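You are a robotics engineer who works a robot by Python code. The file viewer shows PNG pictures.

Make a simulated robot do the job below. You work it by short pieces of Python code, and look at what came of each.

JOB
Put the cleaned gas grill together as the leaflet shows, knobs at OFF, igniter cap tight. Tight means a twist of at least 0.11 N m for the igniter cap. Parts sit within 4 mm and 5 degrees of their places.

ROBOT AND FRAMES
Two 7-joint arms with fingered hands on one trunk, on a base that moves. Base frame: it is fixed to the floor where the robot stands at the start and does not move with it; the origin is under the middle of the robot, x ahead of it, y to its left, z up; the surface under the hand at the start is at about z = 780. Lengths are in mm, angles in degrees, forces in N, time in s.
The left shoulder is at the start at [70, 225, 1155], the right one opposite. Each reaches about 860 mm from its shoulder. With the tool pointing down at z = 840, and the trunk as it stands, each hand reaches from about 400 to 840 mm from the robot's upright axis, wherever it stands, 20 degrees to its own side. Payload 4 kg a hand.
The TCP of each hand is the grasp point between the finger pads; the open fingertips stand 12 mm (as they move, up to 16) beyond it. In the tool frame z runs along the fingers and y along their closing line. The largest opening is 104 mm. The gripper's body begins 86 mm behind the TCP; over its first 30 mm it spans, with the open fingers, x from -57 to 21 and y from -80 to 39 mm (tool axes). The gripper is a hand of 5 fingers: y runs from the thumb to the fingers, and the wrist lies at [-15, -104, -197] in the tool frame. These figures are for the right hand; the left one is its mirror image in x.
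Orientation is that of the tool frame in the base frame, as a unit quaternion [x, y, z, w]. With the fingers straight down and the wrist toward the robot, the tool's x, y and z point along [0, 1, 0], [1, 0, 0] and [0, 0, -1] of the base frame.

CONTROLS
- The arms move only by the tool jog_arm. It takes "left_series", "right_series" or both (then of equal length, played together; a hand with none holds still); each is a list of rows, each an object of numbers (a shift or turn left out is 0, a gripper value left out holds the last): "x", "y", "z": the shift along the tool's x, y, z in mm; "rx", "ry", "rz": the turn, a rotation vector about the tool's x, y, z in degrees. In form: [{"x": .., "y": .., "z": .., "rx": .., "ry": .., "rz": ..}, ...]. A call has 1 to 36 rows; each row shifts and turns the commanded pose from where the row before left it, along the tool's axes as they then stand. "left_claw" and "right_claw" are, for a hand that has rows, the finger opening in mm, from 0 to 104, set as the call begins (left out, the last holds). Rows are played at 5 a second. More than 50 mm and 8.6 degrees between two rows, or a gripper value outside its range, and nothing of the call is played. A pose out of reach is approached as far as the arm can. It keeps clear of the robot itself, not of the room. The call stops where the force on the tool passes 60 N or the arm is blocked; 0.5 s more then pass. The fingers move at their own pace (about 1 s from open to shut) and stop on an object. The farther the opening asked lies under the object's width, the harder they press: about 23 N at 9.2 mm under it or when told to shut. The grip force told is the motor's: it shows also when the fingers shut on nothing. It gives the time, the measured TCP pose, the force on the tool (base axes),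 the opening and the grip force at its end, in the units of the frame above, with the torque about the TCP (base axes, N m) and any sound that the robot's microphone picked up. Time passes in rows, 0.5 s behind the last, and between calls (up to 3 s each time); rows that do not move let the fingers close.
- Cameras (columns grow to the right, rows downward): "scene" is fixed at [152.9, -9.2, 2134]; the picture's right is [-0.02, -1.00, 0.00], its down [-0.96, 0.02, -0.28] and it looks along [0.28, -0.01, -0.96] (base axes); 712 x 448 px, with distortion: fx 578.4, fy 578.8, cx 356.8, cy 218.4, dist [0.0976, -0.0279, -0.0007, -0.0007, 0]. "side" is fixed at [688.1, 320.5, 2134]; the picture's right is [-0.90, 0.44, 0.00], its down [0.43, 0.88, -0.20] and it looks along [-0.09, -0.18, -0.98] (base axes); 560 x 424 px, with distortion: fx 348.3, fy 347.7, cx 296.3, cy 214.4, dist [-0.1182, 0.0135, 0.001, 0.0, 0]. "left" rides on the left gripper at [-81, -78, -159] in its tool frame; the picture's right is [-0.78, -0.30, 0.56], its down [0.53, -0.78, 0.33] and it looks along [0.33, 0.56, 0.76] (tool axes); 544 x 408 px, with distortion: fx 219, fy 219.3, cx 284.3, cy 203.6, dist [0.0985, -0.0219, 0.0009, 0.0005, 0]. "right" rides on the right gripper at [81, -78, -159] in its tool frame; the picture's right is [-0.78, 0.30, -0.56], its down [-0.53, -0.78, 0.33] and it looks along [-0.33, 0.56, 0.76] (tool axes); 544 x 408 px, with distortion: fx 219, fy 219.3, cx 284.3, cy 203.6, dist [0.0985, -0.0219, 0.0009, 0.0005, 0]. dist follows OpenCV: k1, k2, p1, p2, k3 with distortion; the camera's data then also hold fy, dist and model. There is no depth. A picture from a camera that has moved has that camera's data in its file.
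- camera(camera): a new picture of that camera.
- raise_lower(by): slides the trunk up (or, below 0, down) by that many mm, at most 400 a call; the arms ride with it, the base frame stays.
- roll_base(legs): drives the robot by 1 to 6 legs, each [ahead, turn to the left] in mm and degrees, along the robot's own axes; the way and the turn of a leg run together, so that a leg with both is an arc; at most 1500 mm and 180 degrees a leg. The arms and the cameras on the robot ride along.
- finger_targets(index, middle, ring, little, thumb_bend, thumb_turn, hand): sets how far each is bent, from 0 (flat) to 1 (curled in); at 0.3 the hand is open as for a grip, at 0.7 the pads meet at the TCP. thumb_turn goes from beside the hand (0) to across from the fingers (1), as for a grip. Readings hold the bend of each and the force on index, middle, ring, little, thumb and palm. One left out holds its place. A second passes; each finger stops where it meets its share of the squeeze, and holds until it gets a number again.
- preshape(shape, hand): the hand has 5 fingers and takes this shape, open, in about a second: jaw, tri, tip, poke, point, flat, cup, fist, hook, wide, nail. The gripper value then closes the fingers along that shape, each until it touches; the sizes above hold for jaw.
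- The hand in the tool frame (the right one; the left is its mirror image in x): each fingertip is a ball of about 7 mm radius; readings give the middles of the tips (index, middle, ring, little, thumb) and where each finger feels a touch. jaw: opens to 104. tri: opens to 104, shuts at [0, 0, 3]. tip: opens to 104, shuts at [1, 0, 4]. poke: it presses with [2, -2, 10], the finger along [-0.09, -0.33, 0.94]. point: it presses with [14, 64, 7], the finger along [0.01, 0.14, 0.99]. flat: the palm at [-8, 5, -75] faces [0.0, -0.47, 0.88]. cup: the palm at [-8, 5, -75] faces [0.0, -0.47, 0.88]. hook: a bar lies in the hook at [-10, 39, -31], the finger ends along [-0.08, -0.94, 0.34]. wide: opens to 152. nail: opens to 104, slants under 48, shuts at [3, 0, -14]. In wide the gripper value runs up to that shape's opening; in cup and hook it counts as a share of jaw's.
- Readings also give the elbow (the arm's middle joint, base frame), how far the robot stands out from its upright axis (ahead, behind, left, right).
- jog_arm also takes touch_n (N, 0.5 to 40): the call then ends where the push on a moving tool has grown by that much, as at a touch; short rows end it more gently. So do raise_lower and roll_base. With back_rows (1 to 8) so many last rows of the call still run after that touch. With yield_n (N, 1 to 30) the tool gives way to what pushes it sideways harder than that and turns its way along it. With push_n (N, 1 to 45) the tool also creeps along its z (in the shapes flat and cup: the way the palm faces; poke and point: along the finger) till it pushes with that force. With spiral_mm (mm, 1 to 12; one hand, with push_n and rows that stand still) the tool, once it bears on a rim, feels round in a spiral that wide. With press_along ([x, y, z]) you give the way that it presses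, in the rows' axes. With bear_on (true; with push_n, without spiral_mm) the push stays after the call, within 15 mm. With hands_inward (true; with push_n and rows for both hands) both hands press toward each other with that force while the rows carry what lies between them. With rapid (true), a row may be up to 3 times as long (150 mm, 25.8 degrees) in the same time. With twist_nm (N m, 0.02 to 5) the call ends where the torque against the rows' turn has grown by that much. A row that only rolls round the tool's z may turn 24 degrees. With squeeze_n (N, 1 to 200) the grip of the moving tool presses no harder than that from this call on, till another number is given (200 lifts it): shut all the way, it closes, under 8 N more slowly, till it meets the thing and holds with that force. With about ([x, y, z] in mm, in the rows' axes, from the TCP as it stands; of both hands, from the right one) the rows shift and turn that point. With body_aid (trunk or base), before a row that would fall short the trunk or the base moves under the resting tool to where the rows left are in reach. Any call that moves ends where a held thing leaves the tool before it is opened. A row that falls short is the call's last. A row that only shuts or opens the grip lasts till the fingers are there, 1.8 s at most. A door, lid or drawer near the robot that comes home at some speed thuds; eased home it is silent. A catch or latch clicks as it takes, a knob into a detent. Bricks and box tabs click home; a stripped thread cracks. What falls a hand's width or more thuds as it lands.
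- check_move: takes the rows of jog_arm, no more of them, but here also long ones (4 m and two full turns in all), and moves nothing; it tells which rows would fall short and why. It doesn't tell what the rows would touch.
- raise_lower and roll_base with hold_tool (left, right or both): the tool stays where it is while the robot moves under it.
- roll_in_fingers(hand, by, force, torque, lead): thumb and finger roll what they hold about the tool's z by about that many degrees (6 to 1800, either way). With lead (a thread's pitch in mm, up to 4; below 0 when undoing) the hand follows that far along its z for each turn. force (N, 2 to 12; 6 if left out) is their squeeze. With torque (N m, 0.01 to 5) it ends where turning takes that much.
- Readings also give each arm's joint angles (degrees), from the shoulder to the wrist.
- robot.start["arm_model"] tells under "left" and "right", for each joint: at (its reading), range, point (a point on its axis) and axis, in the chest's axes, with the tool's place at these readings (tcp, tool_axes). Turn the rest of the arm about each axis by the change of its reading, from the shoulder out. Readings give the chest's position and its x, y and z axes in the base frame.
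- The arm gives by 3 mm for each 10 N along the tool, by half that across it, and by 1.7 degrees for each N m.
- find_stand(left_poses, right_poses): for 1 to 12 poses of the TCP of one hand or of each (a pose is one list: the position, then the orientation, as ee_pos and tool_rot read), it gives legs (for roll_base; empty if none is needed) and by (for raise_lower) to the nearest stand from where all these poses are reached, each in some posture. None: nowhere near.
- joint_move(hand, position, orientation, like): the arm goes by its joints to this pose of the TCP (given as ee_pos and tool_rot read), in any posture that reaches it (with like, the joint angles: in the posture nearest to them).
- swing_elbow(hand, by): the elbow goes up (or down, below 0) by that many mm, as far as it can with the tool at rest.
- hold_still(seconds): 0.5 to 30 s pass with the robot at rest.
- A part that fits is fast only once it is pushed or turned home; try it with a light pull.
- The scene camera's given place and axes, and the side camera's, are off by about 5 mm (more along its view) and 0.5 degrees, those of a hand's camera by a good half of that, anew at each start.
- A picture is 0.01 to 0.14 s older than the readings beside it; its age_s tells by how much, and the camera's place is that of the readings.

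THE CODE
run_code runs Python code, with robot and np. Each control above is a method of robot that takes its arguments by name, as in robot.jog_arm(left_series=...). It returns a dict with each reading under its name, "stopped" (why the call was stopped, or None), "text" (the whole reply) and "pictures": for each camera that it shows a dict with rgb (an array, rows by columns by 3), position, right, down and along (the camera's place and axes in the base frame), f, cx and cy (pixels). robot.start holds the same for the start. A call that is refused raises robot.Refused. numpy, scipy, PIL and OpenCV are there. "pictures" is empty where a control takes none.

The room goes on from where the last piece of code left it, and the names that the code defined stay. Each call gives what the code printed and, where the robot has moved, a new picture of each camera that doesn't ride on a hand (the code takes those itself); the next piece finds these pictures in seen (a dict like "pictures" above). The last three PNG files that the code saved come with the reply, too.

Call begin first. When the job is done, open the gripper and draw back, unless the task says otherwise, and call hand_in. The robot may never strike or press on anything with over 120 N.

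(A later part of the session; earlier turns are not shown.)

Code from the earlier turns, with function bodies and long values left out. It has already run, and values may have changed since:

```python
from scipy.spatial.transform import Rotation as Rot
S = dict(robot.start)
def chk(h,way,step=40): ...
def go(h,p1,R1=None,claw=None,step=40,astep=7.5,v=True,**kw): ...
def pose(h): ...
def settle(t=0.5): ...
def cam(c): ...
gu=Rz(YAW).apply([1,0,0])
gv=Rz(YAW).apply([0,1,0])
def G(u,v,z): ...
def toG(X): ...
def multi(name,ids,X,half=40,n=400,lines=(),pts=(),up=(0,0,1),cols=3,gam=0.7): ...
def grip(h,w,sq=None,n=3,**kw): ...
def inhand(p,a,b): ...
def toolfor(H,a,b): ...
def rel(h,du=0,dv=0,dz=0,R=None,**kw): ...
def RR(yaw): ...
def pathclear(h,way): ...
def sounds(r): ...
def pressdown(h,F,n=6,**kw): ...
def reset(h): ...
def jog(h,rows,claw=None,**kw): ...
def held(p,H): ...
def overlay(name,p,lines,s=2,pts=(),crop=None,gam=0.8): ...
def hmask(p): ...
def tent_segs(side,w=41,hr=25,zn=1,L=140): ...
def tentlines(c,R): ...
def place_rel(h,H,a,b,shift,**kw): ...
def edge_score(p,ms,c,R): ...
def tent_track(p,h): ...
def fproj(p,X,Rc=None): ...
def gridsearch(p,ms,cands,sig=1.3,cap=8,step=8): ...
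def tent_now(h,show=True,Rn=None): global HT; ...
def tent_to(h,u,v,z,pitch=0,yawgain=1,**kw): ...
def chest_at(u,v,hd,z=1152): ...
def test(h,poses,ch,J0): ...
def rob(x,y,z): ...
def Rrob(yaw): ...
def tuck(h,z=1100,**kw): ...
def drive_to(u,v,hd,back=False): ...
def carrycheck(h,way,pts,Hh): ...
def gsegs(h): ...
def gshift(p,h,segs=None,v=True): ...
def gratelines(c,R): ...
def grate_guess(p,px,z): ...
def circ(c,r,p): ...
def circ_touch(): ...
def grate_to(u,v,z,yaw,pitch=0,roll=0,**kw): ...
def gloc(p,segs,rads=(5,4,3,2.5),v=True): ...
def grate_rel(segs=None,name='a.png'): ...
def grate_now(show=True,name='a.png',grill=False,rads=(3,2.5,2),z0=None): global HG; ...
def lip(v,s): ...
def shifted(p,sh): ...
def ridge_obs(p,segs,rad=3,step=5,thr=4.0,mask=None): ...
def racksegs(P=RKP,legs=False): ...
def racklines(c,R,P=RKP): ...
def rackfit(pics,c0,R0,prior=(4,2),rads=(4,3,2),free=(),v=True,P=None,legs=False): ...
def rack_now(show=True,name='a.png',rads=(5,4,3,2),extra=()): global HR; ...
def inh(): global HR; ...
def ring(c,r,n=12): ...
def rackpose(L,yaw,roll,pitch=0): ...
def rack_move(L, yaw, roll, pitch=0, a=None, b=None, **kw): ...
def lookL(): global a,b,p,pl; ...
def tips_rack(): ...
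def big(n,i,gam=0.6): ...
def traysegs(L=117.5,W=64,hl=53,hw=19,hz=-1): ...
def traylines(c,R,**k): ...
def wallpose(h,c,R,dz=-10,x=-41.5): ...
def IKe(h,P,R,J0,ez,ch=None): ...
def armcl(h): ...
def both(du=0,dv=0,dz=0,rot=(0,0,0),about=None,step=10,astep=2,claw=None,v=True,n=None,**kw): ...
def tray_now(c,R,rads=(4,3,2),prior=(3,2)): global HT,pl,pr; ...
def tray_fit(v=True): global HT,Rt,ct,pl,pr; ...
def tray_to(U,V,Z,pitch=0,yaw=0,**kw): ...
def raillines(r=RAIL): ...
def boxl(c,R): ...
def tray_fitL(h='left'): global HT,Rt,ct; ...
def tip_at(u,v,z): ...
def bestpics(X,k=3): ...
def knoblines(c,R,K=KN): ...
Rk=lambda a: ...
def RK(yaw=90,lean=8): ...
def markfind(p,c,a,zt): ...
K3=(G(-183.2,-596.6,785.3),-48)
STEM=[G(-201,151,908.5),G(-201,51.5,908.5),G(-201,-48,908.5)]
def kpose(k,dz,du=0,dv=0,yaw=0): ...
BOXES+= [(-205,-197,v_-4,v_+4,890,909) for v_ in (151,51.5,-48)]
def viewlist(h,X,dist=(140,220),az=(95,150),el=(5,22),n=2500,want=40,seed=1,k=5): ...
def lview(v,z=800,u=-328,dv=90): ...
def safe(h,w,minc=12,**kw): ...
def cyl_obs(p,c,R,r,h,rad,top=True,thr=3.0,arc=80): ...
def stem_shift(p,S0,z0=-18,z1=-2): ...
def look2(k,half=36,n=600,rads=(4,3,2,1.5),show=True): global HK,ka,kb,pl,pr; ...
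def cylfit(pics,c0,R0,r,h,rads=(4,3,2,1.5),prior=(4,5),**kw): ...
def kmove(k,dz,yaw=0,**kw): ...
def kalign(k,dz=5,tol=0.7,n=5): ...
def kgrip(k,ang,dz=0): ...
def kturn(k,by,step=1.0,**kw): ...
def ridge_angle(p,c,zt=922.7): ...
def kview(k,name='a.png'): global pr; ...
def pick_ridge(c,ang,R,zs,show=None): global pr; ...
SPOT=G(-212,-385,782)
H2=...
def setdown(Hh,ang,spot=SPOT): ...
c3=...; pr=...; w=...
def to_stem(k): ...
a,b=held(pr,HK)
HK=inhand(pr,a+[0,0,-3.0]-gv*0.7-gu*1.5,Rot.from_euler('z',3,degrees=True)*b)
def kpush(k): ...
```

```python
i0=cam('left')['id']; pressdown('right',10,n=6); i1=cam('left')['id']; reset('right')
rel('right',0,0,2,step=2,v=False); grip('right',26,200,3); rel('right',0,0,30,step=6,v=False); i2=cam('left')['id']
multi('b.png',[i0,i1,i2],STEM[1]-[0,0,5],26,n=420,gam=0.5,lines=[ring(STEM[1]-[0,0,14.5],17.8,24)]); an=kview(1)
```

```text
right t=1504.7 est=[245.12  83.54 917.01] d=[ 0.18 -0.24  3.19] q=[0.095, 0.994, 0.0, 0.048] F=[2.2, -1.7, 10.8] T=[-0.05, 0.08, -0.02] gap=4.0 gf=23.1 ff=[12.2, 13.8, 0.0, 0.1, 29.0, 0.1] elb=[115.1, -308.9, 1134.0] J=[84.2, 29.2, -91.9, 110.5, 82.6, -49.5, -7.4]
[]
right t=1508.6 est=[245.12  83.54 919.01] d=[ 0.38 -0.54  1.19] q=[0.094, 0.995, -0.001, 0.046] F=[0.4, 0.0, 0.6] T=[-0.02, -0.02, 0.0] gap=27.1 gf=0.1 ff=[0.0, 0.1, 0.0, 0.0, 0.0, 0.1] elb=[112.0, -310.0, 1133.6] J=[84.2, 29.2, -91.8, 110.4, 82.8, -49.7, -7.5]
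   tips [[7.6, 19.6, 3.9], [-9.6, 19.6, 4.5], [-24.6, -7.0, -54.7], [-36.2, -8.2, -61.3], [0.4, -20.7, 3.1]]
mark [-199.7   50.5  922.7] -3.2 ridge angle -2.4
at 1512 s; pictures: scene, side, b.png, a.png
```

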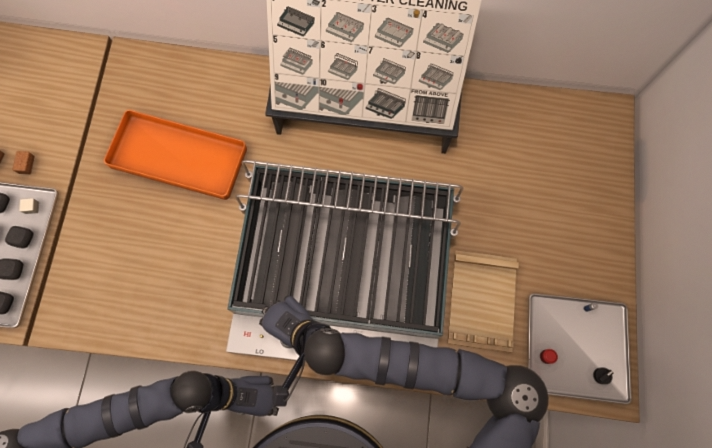

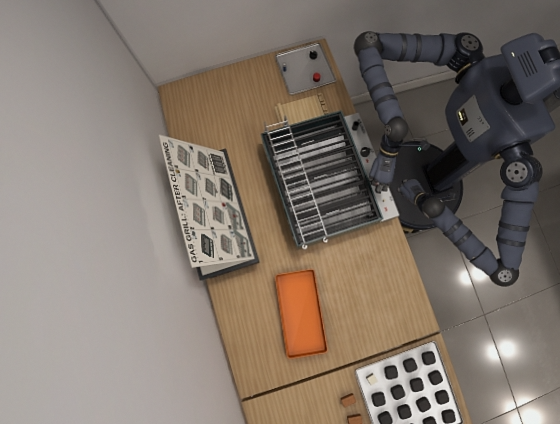

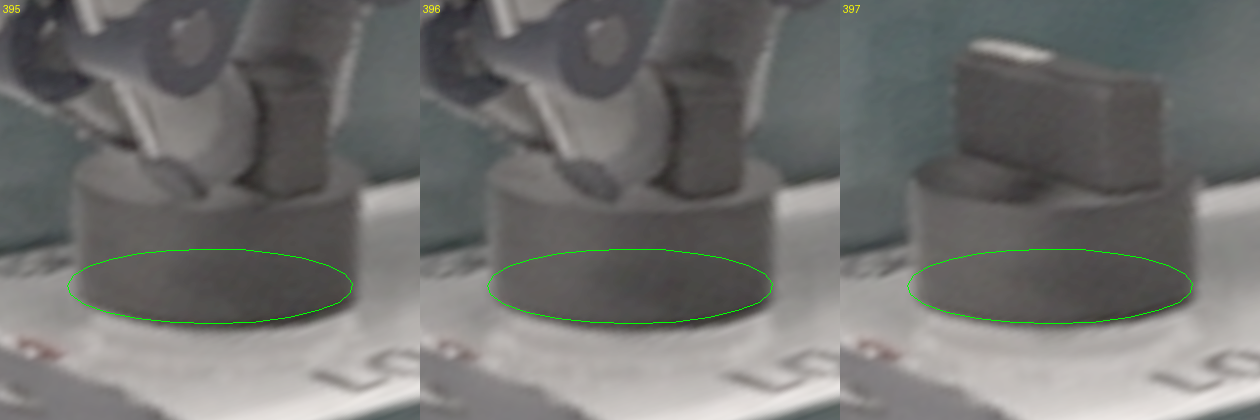

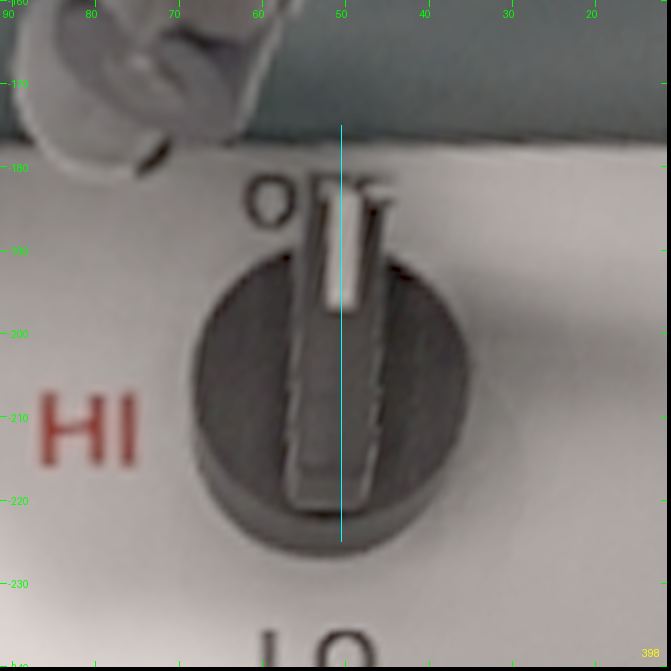

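```python
def kadjust(k,an,by):
    kgrip(k,an); r=kturn(k,by,step=2.2,twist_nm=0.15,rest=False); jog('right',[{'z':0}]*2,claw=32); settle(); rel('right',0,0,30,step=6,v=False); return kview(k)
an=kadjust(1,-2.5,11)
```

```text
right t=1519.2 est=[246.65  81.27 922.21] d=[ 2.65  0.43 -1.01] q=[0.095, 0.993, -0.005, 0.069] F=[3.9, 3.3, 0.1] T=[0.01, -0.06, -0.06] gap=1.0 gf=23.4 ff=[14.7, 12.3, 0.0, 0.0, 23.3, 0.1] elb=[115.3, -312.3, 1134.5] J=[87.1, 29.4, -92.5, 112.0, 81.4, -49.7, -5.4]
   tips [[14.0, 5.9, 3.4], [-5.1, 7.6, 3.8], [-25.5, -5.6, -66.1], [-37.0, -5.0, -69.9], [2.0, -11.9, 3.8]]
[[14.3, 2.1, 4.2], [-6.5, 4.1, 4.3], None, None, [2.5, -7.5, 2.9]]
right t=1521.1 est=[246.71  81.23 922.21] d=[ 2.19  0.57 -1.01] q=[-0.003, 0.998, 0.001, 0.069] F=[1.9, 5.1, 2.4] T=[0.01, -0.03, -0.08] gap=1.6 gf=22.9 ff=[16.4, 10.4, 0.0, 0.1, 22.2, 0.0] elb=[115.1, -309.4, 1130.4] J=[85.4, 28.9, -90.3, 107.7, 92.8, -51.6, -25.0]
turned [-0.1  0.  11.3] []
mark [-199.2   52.1  922.7] 4.1 ridge angle 5.1
at 1528 s; pictures: scene, side, a.png
```

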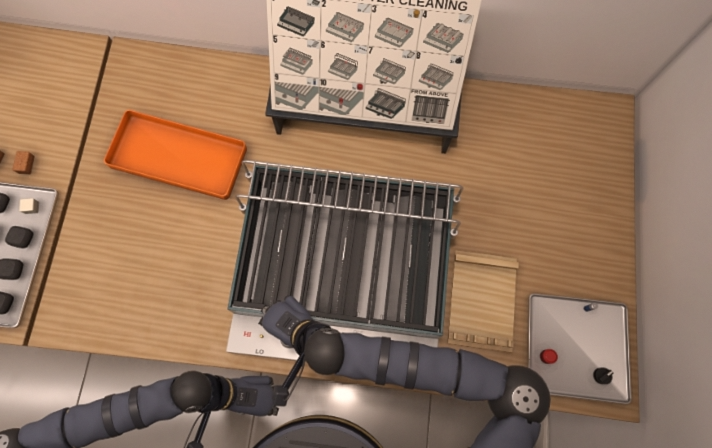

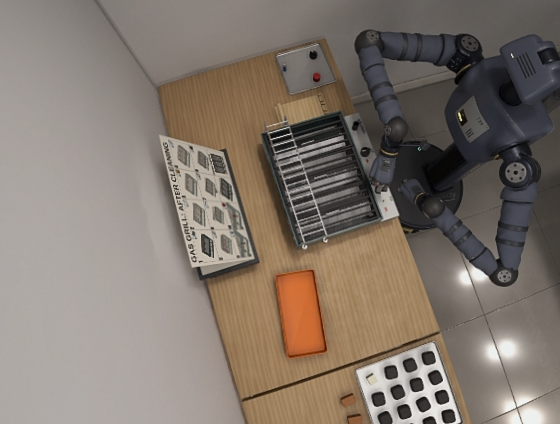

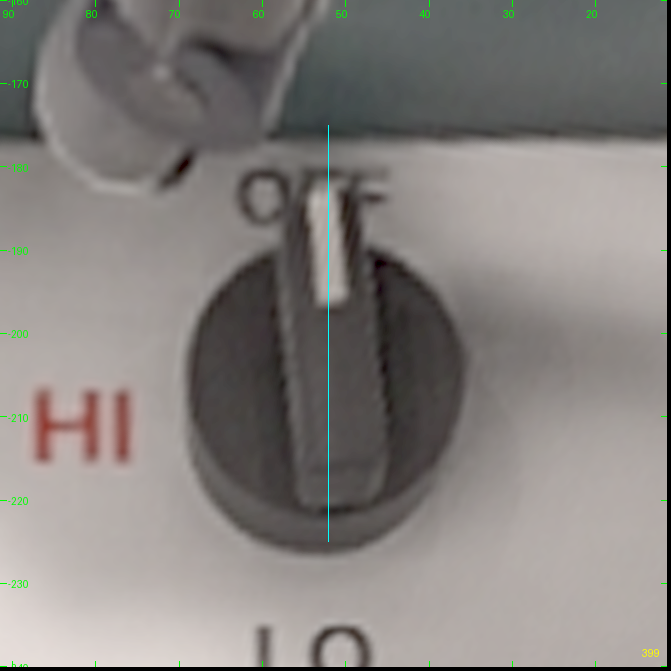

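```python
for it in range(3):
    if abs(an-0.3)<1.5: break
    by=-(an+6.5) if an>0 else (-an+3.5)
    print('--- turn',by); an=kadjust(1,an,by)
```

```text
--- turn -11.6
right t=1535.2 est=[246.58  81.8  921.81] d=[-0.38  0.2  -0.51] q=[0.025, 0.997, -0.003, 0.068] F=[-2.9, -0.4, -0.4] T=[0.07, 0.01, 0.0] gap=2.4 gf=23.5 ff=[13.4, 9.8, 0.0, 0.0, 22.5, 0.1] elb=[114.6, -307.1, 1132.5] J=[86.2, 29.1, -91.6, 109.3, 89.6, -50.3, -19.2]
   tips [[5.8, 8.3, 5.2], [-8.0, 9.6, 3.0], [-25.4, -6.3, -63.9], [-36.7, -6.5, -70.4], [-1.0, -10.9, 3.3]]
[[5.7, 4.9, 5.3], [-8.3, 4.1, 2.9], None, None, [-1.1, -5.1, 3.7]]
right t=1537.5 est=[246.64  81.86 921.81] d=[-2.94  0.64  0.39] q=[0.121, 0.99, -0.008, 0.066] F=[-1.6, 4.7, 0.1] T=[0.08, 0.01, 0.09] gap=1.8 gf=22.9 ff=[12.1, 13.4, 0.1, 0.1, 21.3, 0.0] elb=[114.3, -312.0, 1142.3] J=[87.2, 29.6, -93.7, 113.5, 77.8, -49.2, 0.4]
turned [  0.2   0.2 -11.1] []
mark [-199.4   52.2  922.7] 2.9 ridge angle 1.9
--- turn -8.4
right t=1551.1 est=[246.31  81.17 921.77] d=[-0.41  0.63 -0.17] q=[0.054, 0.996, -0.004, 0.069] F=[-1.7, 3.6, 0.0] T=[0.05, 0.04, -0.01] gap=3.3 gf=22.8 ff=[17.6, 12.3, 0.0, 0.0, 22.3, 0.0] elb=[115.4, -310.2, 1135.5] J=[85.5, 29.4, -91.9, 110.6, 85.1, -49.8, -13.4]
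   tips [[4.0, 7.6, 3.8], [-6.3, 7.8, 3.5], [-24.6, -5.5, -64.6], [-37.2, -6.5, -70.0], [-1.2, -10.5, 1.7]]
[[2.2, 5.5, 3.8], [-5.4, 5.0, 2.8], None, None, [-0.4, -6.4, 1.2]]
right t=1552.7 est=[246.26  81.26 921.77] d=[0.04 0.54 0.23] q=[0.126, 0.99, -0.006, 0.07] F=[0.1, 4.3, 0.4] T=[0.05, -0.02, 0.07] gap=2.4 gf=22.4 ff=[11.4, 12.9, 0.0, 0.0, 20.4, 0.0] elb=[109.7, -312.2, 1136.0] J=[85.7, 29.6, -92.4, 113.5, 76.4, -50.2, 0.8]
turned [ 0.3 -0.2 -8.3] []
mark [-199.8   51.5  922.7] -0.7 ridge angle -1.5
--- turn 5.0
right t=1565.6 est=[246.52  81.62 921.36] d=[-0.42  0.08 -0.96] q=[0.082, 0.994, -0.005, 0.069] F=[0.5, -1.2, 0.9] T=[0.05, 0.02, 0.0] gap=4.0 gf=23.4 ff=[10.7, 10.4, 0.0, 0.0, 21.6, 0.0] elb=[114.7, -312.1, 1131.3] J=[85.2, 29.5, -91.4, 111.8, 81.3, -50.4, -7.7]
   tips [[7.8, 8.9, 4.4], [-6.8, 9.4, 3.5], [-25.3, -4.7, -64.9], [-37.1, -5.8, -70.3], [0.8, -10.2, 3.6]]
[[9.0, 5.5, 4.3], [-6.6, 5.1, 3.0], None, None, [-0.8, -5.1, 2.5]]
right t=1566.5 est=[246.51  81.58 921.36] d=[ 1.49 -0.18 -0.16] q=[0.041, 0.997, -0.002, 0.069] F=[-0.8, -3.7, 0.6] T=[-0.04, 0.03, -0.07] gap=3.6 gf=23.3 ff=[11.6, 9.3, 0.0, 0.0, 23.3, 0.0] elb=[115.5, -311.2, 1125.8] J=[84.6, 29.2, -90.6, 109.8, 86.5, -50.8, -16.3]
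turned [0.  0.  4.7] []
mark [-198.    51.1  922.7] -2.3 ridge angle -1.4
at 1573 s; pictures: scene, side, a.png
```

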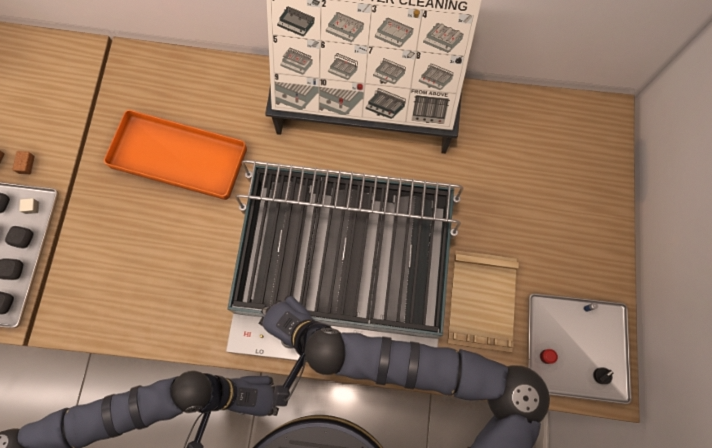

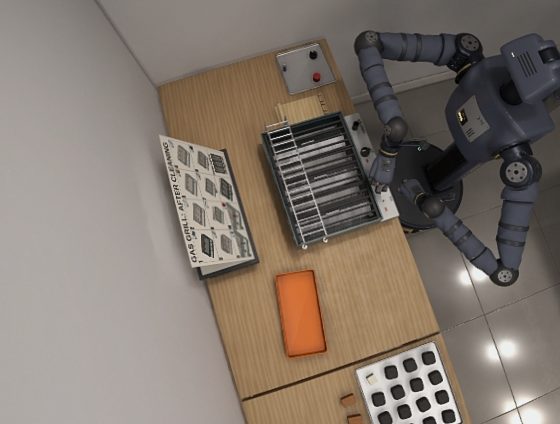

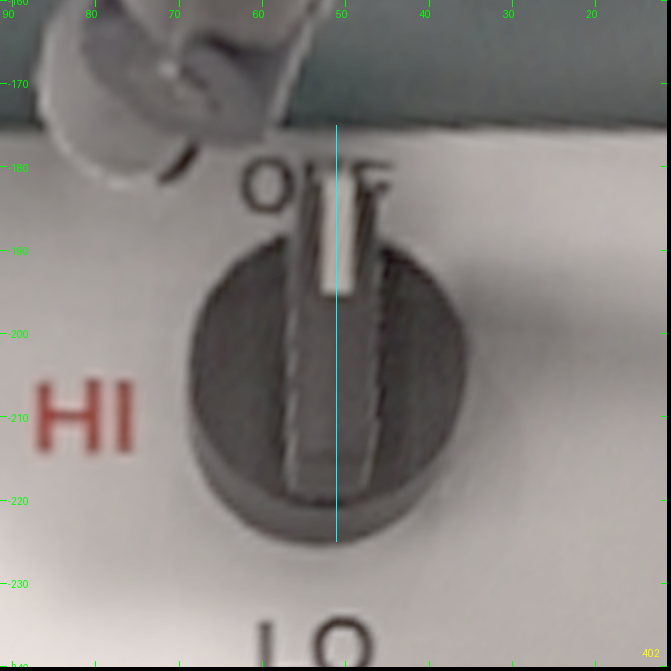

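```python
BOXES.append((-220,-182,32,70,890,924))
w=[(G(-215,-100,1010),RR(40)),(G(-200,-330,1000),RR(0)),(G(-160,-530,920),RR(-70)),(K3[0]+[0,0,70],RR(-138))]
print(chk('right',w)[:250],pathclear('right',w))
print(chk('right',w+[(K3[0]+[0,0,25],RR(-138))])[:250])
test('right',w[2:]+[(K3[0]+[0,0,25],RR(-138))],None,[84,74,-109,88,47,-57,89])
```

```text
every row is in reach
right fingertips at the last pose, as now bent (base frame): [[159.0, -583.0, 853.0], [150.0, -568.0, 853.0], [165.0, -538.0, 912.0], [159.0, -528.0, 918.0], [193.0, -549.0, 853.0]] 33.23090668455377
every row is in reach
right fingertips at the last pose, as now bent (base frame): [[159.0, -583.0, 808.0], [150.0, -568.0, 808.0], [165.0, -538.0, 867.0], [159.0, -528.0, 873.0], [193.0, -549.0, 808.0]]
    [-160. -530.  920.] err 0.0 [  95.   81. -102.  103.   52.  -85.   96.] elb [-503. -532. 1156.]
    [-183. -597.  855.] err 0.0 [  86.   64. -104.   65.   72. -102.  139.] elb [-414. -498. 1138.]
    [-183. -597.  810.] err 0.0 [  80.   61. -104.   61.   73.  -96.  140.] elb [-404. -490. 1121.]
at 1573 s; pictures: scene, side
```

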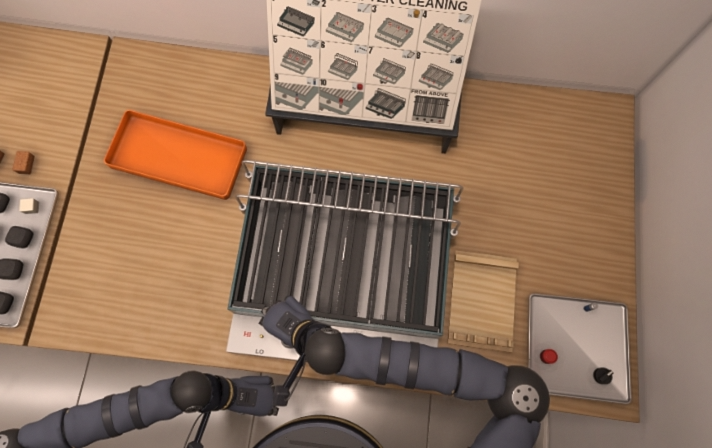

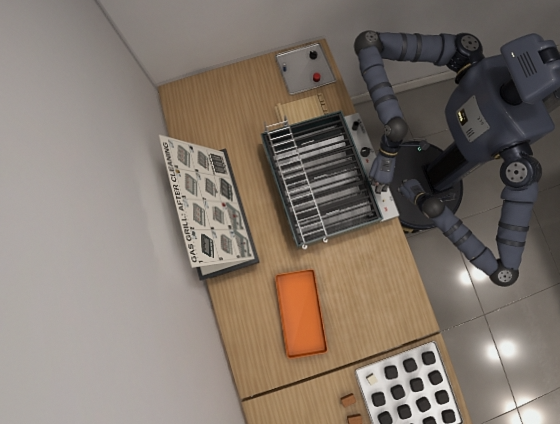

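```python
if safe('right',w,astep=7):
    armcl('right')
    H3=pick_ridge(K3[0],-48,RR(-138),785.3,'a.png')
    rel('right',0,0,14,step=3); pr=cam('right'); a,b=held(pr,H3); multi('b.png',[pr['id']],a+[0,0,15],35,n=600,lines=knoblines(a,b),gam=0.45,up=gu)
```

```text
right t=1581.8 est=[ 174.69 -562.99  855.96] d=[-0.29 -0.11  0.44] q=[0.883, -0.469, 0.002, 0.0] F=[0.3, -0.2, -0.3] T=[-0.01, 0.0, -0.01] gap=33.4 gf=0.1 ff=[0.1, 0.1, 0.1, 0.0, 0.0, 0.0] elb=[-45.2, -433.8, 1126.4] J=[78.9, 64.5, -92.6, 65.7, 66.6, -104.5, 138.7]
right arm clearance 113 elbow [-419. -499. 1126.]
seen [-184.2 -596.6  814.3] -47.6 3.3 expected [-183.2 -596.6  785.3] -48
STOPPED stopped in row 9 (right hand): the force on the tool changed by as much as was asked; the commanded pose now lies on the row's line, as far along as the tool got
touch at [-183.9 -596.4  810.5] True
right t=1591.3 est=[ 174.37 -562.18  811.26] d=[-0.27  0.78 -0.16] q=[0.884, -0.468, 0.001, -0.001] F=[-1.1, 0.7, -0.6] T=[0.02, -0.04, 0.03] gap=6.9 gf=23.0 ff=[7.8, 12.9, 0.0, 0.0, 21.7, 0.0] elb=[-39.5, -427.9, 1106.3] J=[73.5, 62.2, -92.4, 62.3, 66.8, -99.4, 139.8]
   tips [[9.0, 11.3, 3.5], [-6.8, 8.8, 3.8], [-24.8, -5.9, -64.1], [-35.9, -6.8, -69.7], [2.1, -9.2, 2.3]]
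[[10.1, 4.7, 2.7], [-4.5, 5.0, 3.4], None, None, [1.2, -5.8, 2.6]]
right t=1593.2 est=[ 174.24 -562.11  825.39] d=[-0.34  0.21  0.21] q=[0.883, -0.469, 0.002, 0.0] F=[0.0, -0.3, -0.8] T=[0.0, -0.01, 0.0] gap=6.9 gf=23.4 ff=[7.5, 13.1, 0.1, 0.0, 22.0, 0.0] elb=[-42.0, -432.3, 1115.6] J=[74.8, 62.9, -91.8, 63.5, 66.5, -101.2, 139.5]
at 1593 s; pictures: scene, side, a.png, b.png
```

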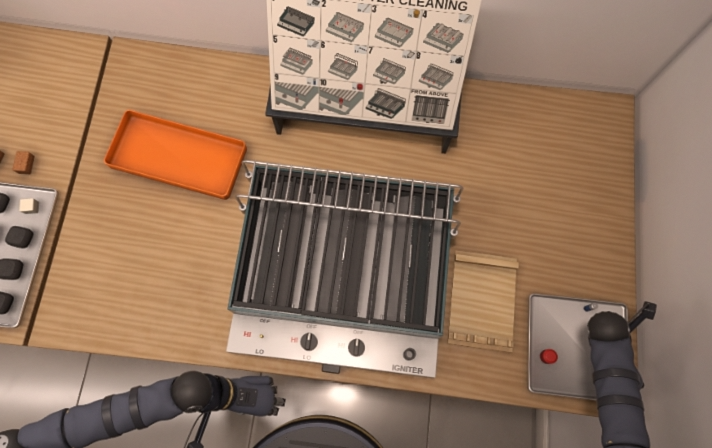

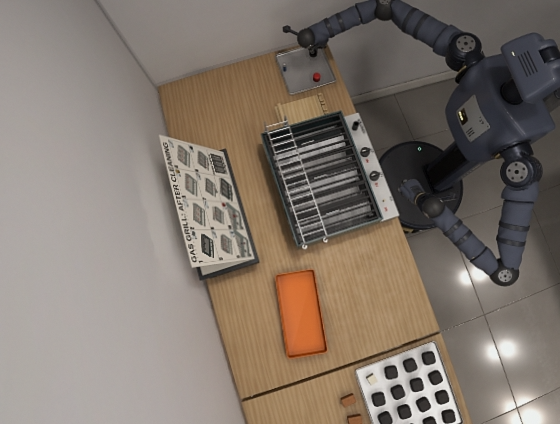

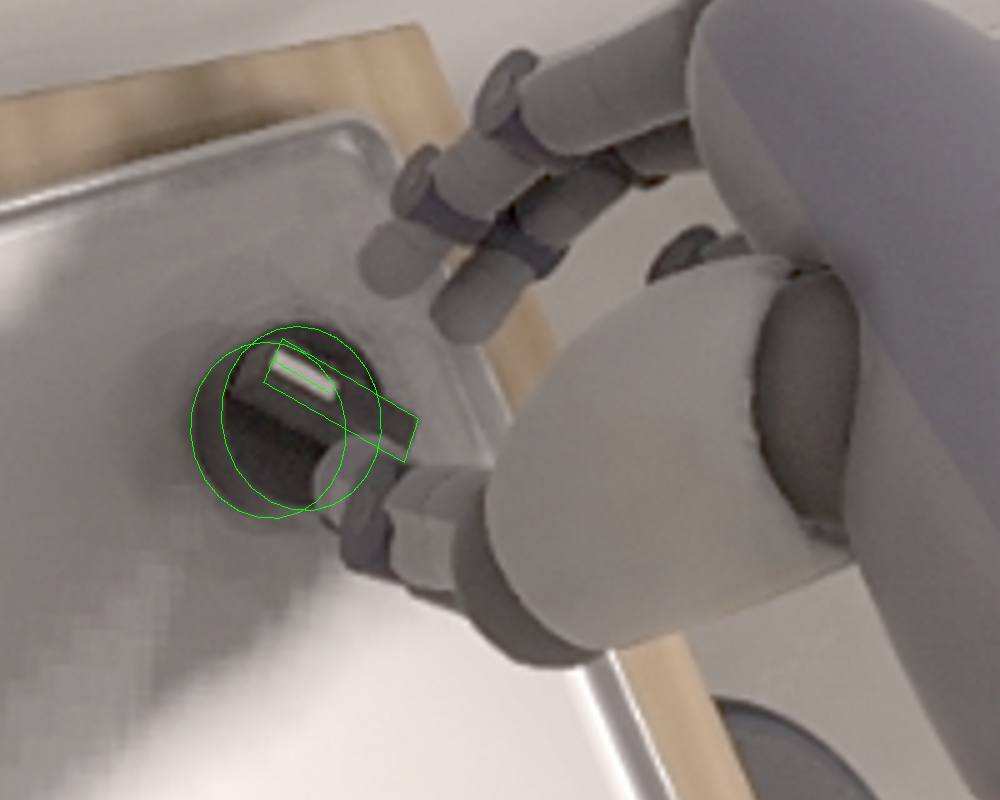

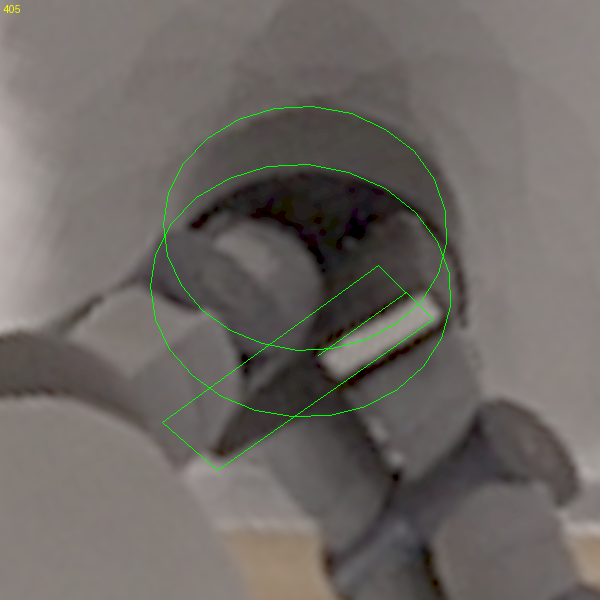

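```python
w=[(pose('right')[0]+[0,0,45]+gv*15,RR(-130)),toolfor(H3,SPOT+[0,0,70]-gv*40,Rk(10)),toolfor(H3,SPOT+[0,0,50],Rk(10))]
if safe('right',w,v=False):
    setdown(H3,10); pr=cam('right'); c2,a2,w_=markfind(pr,SPOT,10,811); print(toG(c2),a2,w_)
    w=[(SPOT+[0,0,110],RR(-30)),(SPOT+[0,0,110],RR(40)),(SPOT+[0,0,90],RK(90+a2))]
    if safe('right',w,astep=8,v=False):
        pr=cam('right'); c3,a3,w_=markfind(pr,c2,a2,811); print(toG(c3),a3,w_)
        if 2.5<w_<4 and np.linalg.norm(c3-c2)<4:
            a3=(a2+a3)/2; HK=pick_ridge(c3,a3,RK(90+a3),783.5); HK=(HK[0]+np.array([0,-1.0,3.0]),HK[1])
            rel('right',0,0,15,step=4,v=False)
            safe('left',[lview(151,u=-332,z=806)],v=False)
            if to_stem(0): look2(0,rads=(5,4,3,2,1.5)); print(S['right_touch'])
```

```text
STOPPED stopped in row 9 (right hand): the force on the tool changed by as much as was asked; the commanded pose now lies on the row's line, as far along as the tool got
down at [-212.  -384.1  781. ] True
right t=1604.5 est=[ 175.36 -348.29  807.  ] d=[-0.86 -0.01 -0.3 ] q=[1.0, 0.018, -0.001, -0.002] F=[-0.3, 0.3, 0.3] T=[-0.03, 0.0, 0.0] gap=27.2 gf=0.1 ff=[0.0, 0.0, 0.0, 0.1, 0.0, 0.0] elb=[-64.4, -439.7, 1109.6] J=[70.2, 66.5, -97.0, 116.2, 44.9, -97.6, 135.6]
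   tips [[9.0, 19.2, 3.1], [-8.2, 19.4, 4.0], [-24.8, -7.2, -56.3], [-35.5, -8.1, -62.0], [0.6, -20.5, 2.9]]
[]
[-210.95 -386.34  811.  ] 3.441656930724256 3.3375000000000004
[-211.33 -383.44  811.  ] 3.509517812421008 3.2475609756097565
seen [-210.4 -383.6  812.5] 5.1 3.0 expected [-211.3 -383.4  811. ] 3.475587371572632
touch at [-210.8 -383.8  807.1] False
right t=1620.7 est=[ 177.11 -348.28  808.11] d=[ 0.39 -0.42  0.89] q=[0.041, 0.997, -0.001, 0.069] F=[-1.0, -1.0, 0.7] T=[0.0, 0.0, 0.0] gap=3.7 gf=22.7 ff=[12.4, 10.3, 0.1, 0.1, 22.4, 0.0] elb=[-130.7, -451.1, 1124.2] J=[64.5, 78.9, -87.0, 90.5, 126.0, -61.0, -102.2]
   tips [[2.5, 10.1, 4.2], [-9.9, 7.5, 3.5], [-24.8, -5.6, -64.2], [-35.9, -6.9, -68.8], [0.1, -10.4, 2.6]]
[[3.6, 6.5, 4.2], [-9.2, 2.9, 2.3], None, None, [0.7, -5.2, 3.3]]
cyl [-202.8  152.5  929.2] [ 1.8 -2.9  0. ] n [50, 53] med 0.17 nuis [-0.   0.8 -0.1 -0.1]
  stem offsets 1.2 0.2 knob - stem [-1.8  1.5 20.7] tilt [ 1.8 -2.9  0. ]
[[9.9, 4.6, 4.2], [-5.7, 3.4, 3.3], None, None, [2.1, -6.3, 2.4]]
at 1631 s; pictures: scene, side, a.png, b.png
```

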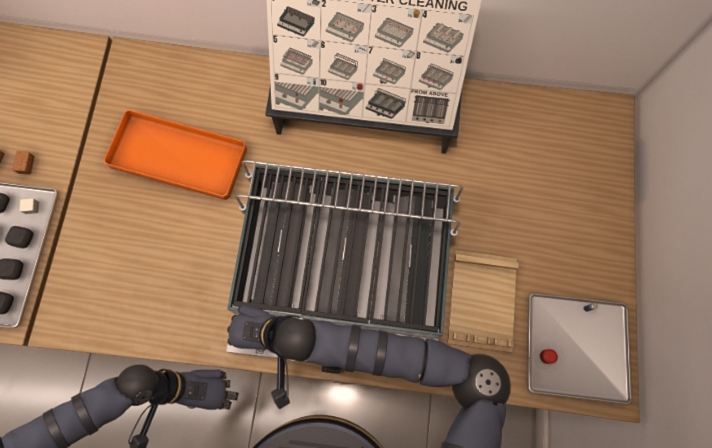

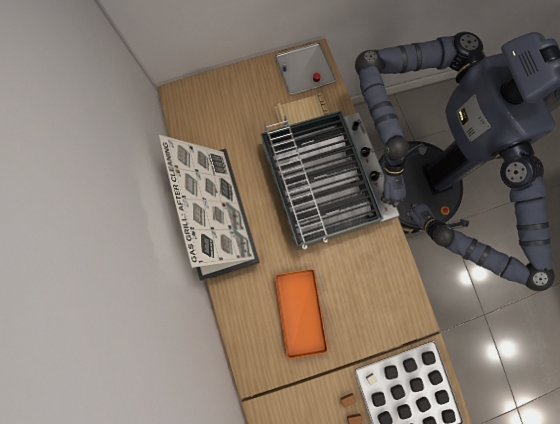

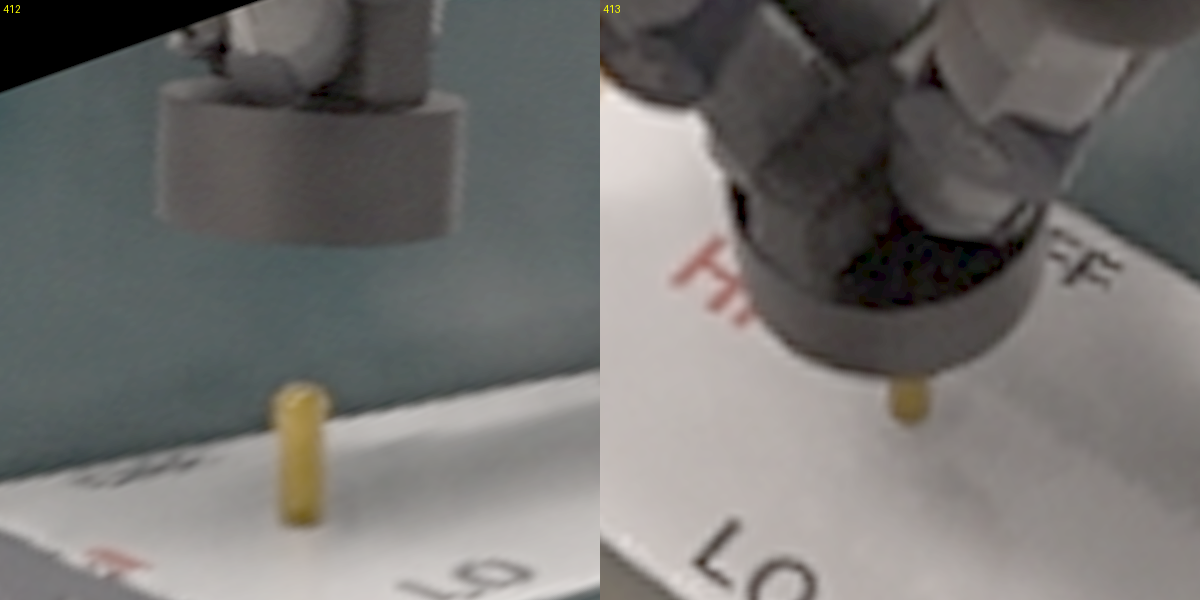

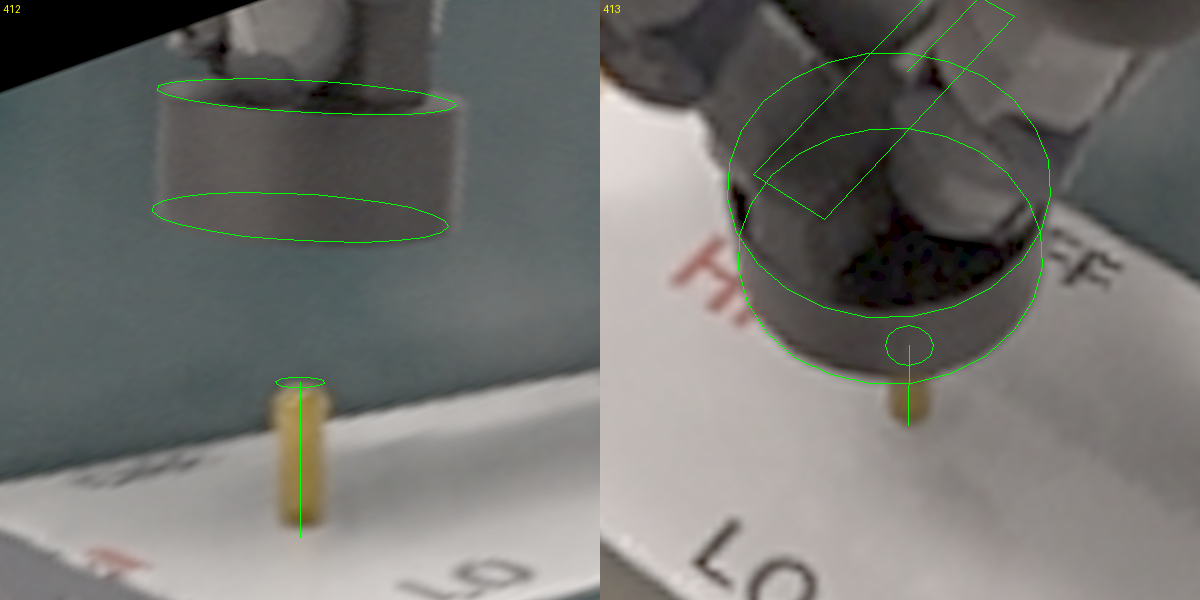

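```python
kmove(0,8,v=False); look2(0,rads=(3,2,1.5,1.5),show=False)
if kalign(0,dz=7):
    r=kpush(0)
    if any('snap' in s for s in sounds(r)):
        pressdown('right',10,n=6); reset('right'); rel('right',0,0,2,step=2,v=False); grip('right',26,200,3); rel('right',0,0,30,step=6,v=False)
        multi('b.png',[cam('left')['id']],STEM[0]-[0,0,5],26,n=420,gam=0.5,lines=[ring(STEM[0]-[0,0,14.5],17.8,24)])
        safe('left',[lview(200,u=-340,z=806)],v=False); an=kview(0)
```

```text
cyl [-203.4  149.2  917.6] [-5.1 -1.9  0.1] n [36, 44] med 0.28 nuis [-0.   1.8 -0.1 -0.1]
  stem offsets 1.3 0.0 knob - stem [-2.4 -1.8  9.1] tilt [-5.1 -1.9  0.1]
cyl [-199.1  150.9  913.7] [-1.8  3.   0. ] n [43, 54] med 0.14 nuis [-0.   2.5 -1.  -0.3]
  stem offsets 1.3 0.0 knob - stem [ 1.9 -0.1  5.2] tilt [-1.8  3.   0. ]
cyl [-201.1  151.7  916.6] [0.9 0.7 0.1] n [50, 55] med 0.17 nuis [-0.   0.9 -0.1 -0.1]
  stem offsets 1.2 0.0 knob - stem [-0.1  0.7  8.1] tilt [0.9 0.7 0.1]
cyl [-201.8  150.7  915.4] [0.9 0.8 0.1] n [47, 56] med 0.16 nuis [-0.   1.4 -0.1 -0.2]
  stem offsets 1.2 0.0 knob - stem [-0.8 -0.3  6.9] tilt [0.9 0.8 0.1]
cyl [-199.7  151.2  915.7] [ 1.5 -0.8  0.1] n [48, 55] med 0.18 nuis [-0.   2.4 -0.1 -0.2]
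  stem offsets 1.2 0.6 knob - stem [1.3 0.2 7.2] tilt [ 1.5 -0.8  0.1]
cyl [-199.1  151.1  915.8] [ 1.8 -0.9 -0. ] n [47, 56] med 0.15 nuis [-0.   1.1 -0.1 -0.1]
  stem offsets 1.2 0.0 knob - stem [1.9 0.1 7.3] tilt [ 1.8 -0.9 -0. ]
at 1640 s; pictures: scene, side
```

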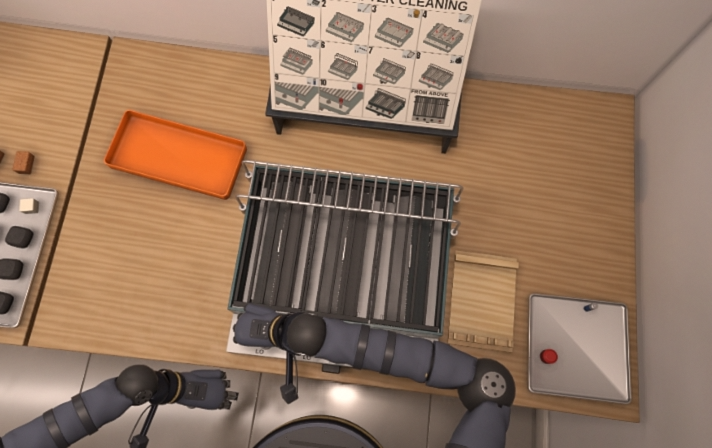

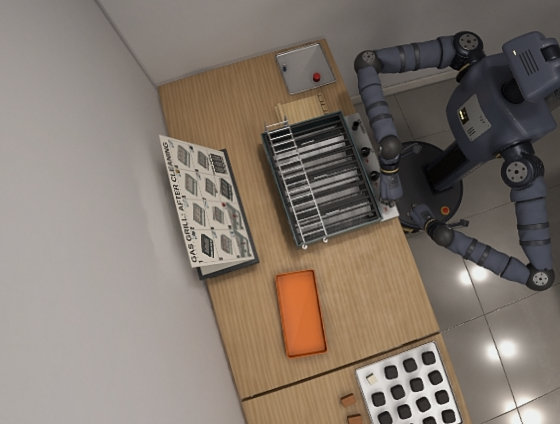

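```python
look2(0,rads=(3,2,1.5,1.5),half=30)
if kalign(0,dz=6,tol=1.0,n=8):
    r=kpush(0)
    if any('snap' in s for s in sounds(r)):
        pressdown('right',10,n=6); reset('right'); rel('right',0,0,2,step=2,v=False); grip('right',26,200,3); rel('right',0,0,30,step=6,v=False)
        multi('b.png',[cam('left')['id']],STEM[0]-[0,0,5],26,n=420,gam=0.5,lines=[ring(STEM[0]-[0,0,14.5],17.8,24)])
        safe('left',[lview(200,u=-340,z=806)],v=False); an=kview(0)
```

```text
cyl [-199.3  151.3  915.8] [ 1.8 -0.9 -0. ] n [46, 56] med 0.16 nuis [-0.   1.1 -0.1 -0.1]
  stem offsets 1.2 0.3 knob - stem [1.7 0.3 7.3] tilt [ 1.8 -0.9 -0. ]
cyl [-199.8  151.4  914.1] [-0.2  0.2  0. ] n [45, 56] med 0.17 nuis [-0.   0.7 -0.1 -0.1]
  stem offsets 1.2 0.0 knob - stem [1.2 0.4 5.6] tilt [-0.2  0.2  0. ]
cyl [-200.9  151.3  914.8] [0.6 0.3 0. ] n [48, 56] med 0.17 nuis [-0.   0.4 -0.1 -0.1]
  stem offsets 1.2 0.0 knob - stem [0.1 0.3 6.3] tilt [0.6 0.3 0. ]
STOPPED stopped in row 13 (right hand): the force on the tool changed by as much as was asked; the commanded pose now lies on the row's line, as far along as the tool got
right t=1646.0 est=[258.7  180.61 920.9 ] d=[ 1.7  -0.81  0.  ] q=[0.07, 0.997, 0.011, 0.041] F=[2.5, 0.3, 1.7] T=[0.05, -0.03, -0.02] gap=2.8 gf=22.9 ff=[12.4, 10.4, 0.0, 0.1, 22.5, 0.1] elb=[150.9, -224.5, 1117.2] J=[81.2, 12.9, -88.3, 98.0, 81.1, -52.0, -6.7]
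   err [ 0.    0.   -3.81]
['heard: snap', "stopped in row 13 (right hand): the force on the tool changed by as much as was asked; the commanded pose now lies on the row's line, as far along as the tool got"] depth 14.901205717357698
right t=1647.5 est=[259.6  180.71 916.85] d=[ 0.2  -0.31  3.35] q=[0.071, 0.996, 0.014, 0.043] F=[2.3, -1.8, 11.3] T=[-0.05, 0.01, -0.01] gap=3.0 gf=22.6 ff=[12.5, 10.1, 0.0, 0.0, 26.3, 0.0] elb=[152.3, -226.3, 1112.5] J=[81.0, 12.9, -88.3, 97.9, 80.8, -51.8, -6.8]
[]
right t=1651.2 est=[259.6  180.71 918.85] d=[ 0.4  -0.41  1.45] q=[0.069, 0.997, 0.013, 0.042] F=[-0.4, -0.1, -0.2] T=[-0.01, -0.02, -0.01] gap=26.8 gf=0.0 ff=[0.0, 0.0, 0.1, 0.0, 0.0, 0.0] elb=[152.6, -228.8, 1115.4] J=[81.0, 12.9, -88.2, 98.0, 80.9, -52.0, -6.9]
   tips [[8.5, 19.8, 4.2], [-8.6, 20.3, 3.0], [-24.9, -7.2, -55.6], [-36.3, -7.9, -62.4], [-0.7, -20.9, 3.2]]
mark [-199.4  151.9  922.7] 1.6 ridge angle 0.1
at 1656 s; pictures: scene, side, c.png, b.png, a.png
```

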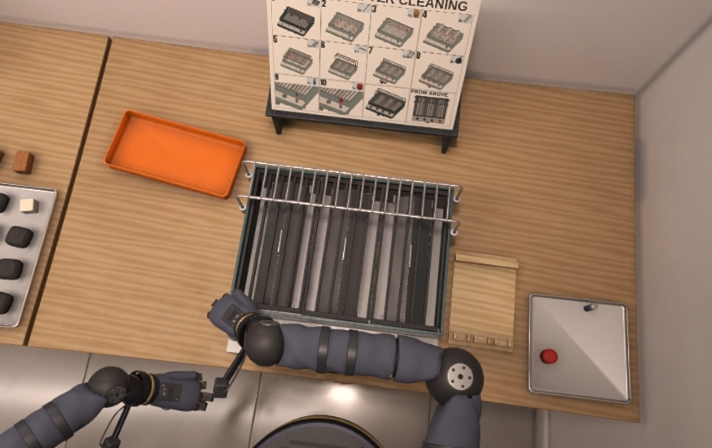

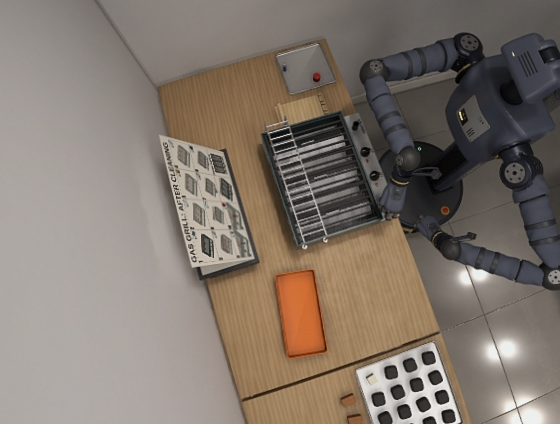

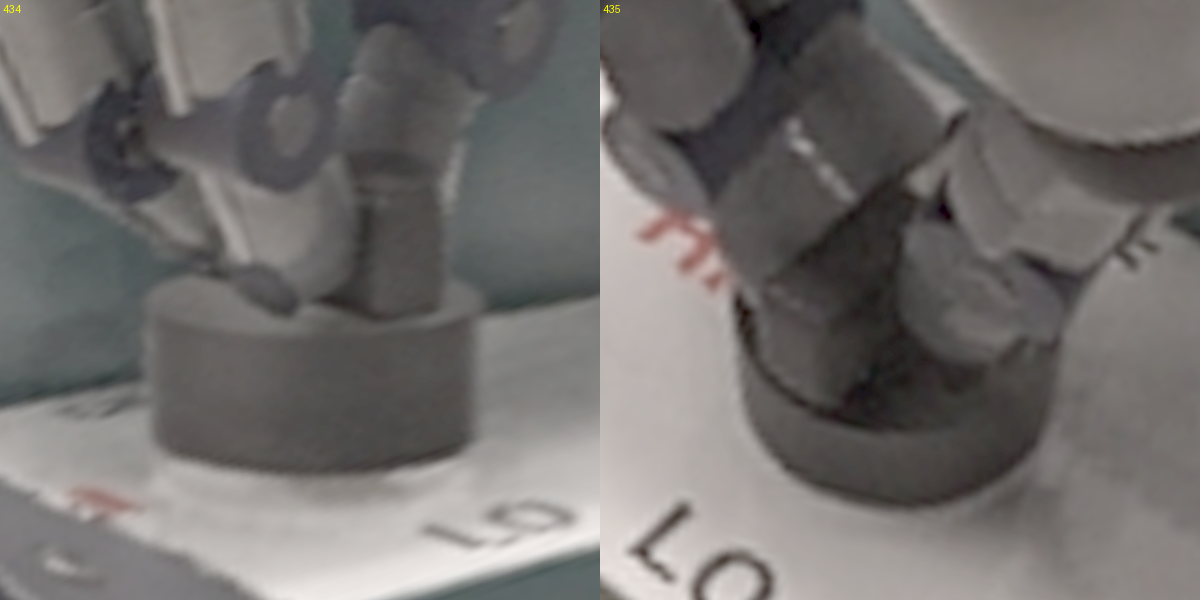

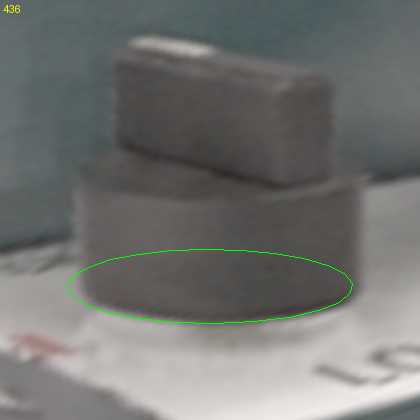

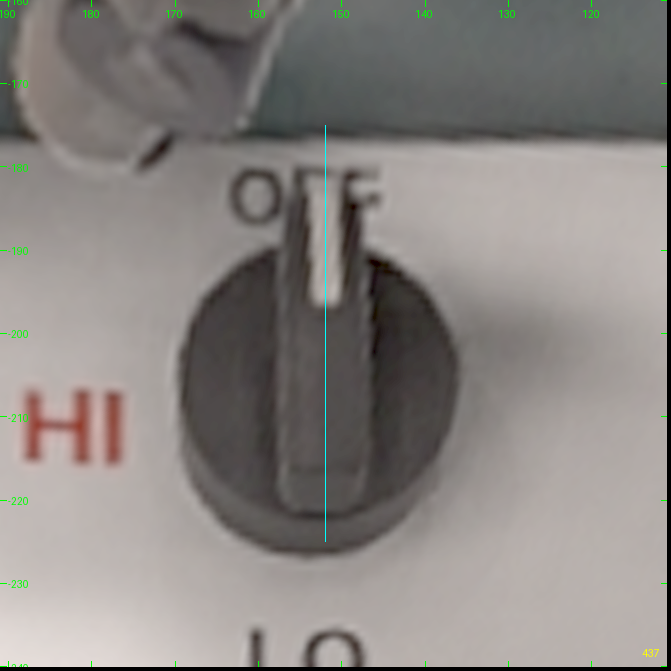

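```python
BOXES.append((-220,-182,132,170,890,924))
TUBE=G(-203,-159,928)
safe('right',[(G(-170,60,1010),RR(50)),(G(-95,-160,990),RR(45))],v=False); i1=cam('right')['id']
safe('right',[(G(-215,-200,985),RR(45))],v=False); i2=cam('right')['id']
safe('left',[lview(-159,u=-334,z=826)],v=False); i3=cam('left')['id']
L=[ring(TUBE,11.2,24),ring(TUBE,7.6,24),ring(TUBE-[0,0,38.5],11.2,24)]
multi('a.png',[i1,i2,i3],TUBE-[0,0,10],30,n=450,gam=0.4,up=gu+[0,0,3]); multi('b.png',[i1,i2,i3],TUBE-[0,0,10],30,n=450,gam=0.4,lines=L,up=gu+[0,0,3]); print(i1,i2,i3)
```

```text
438 439 440
at 1667 s; pictures: scene, side, a.png, b.png
```

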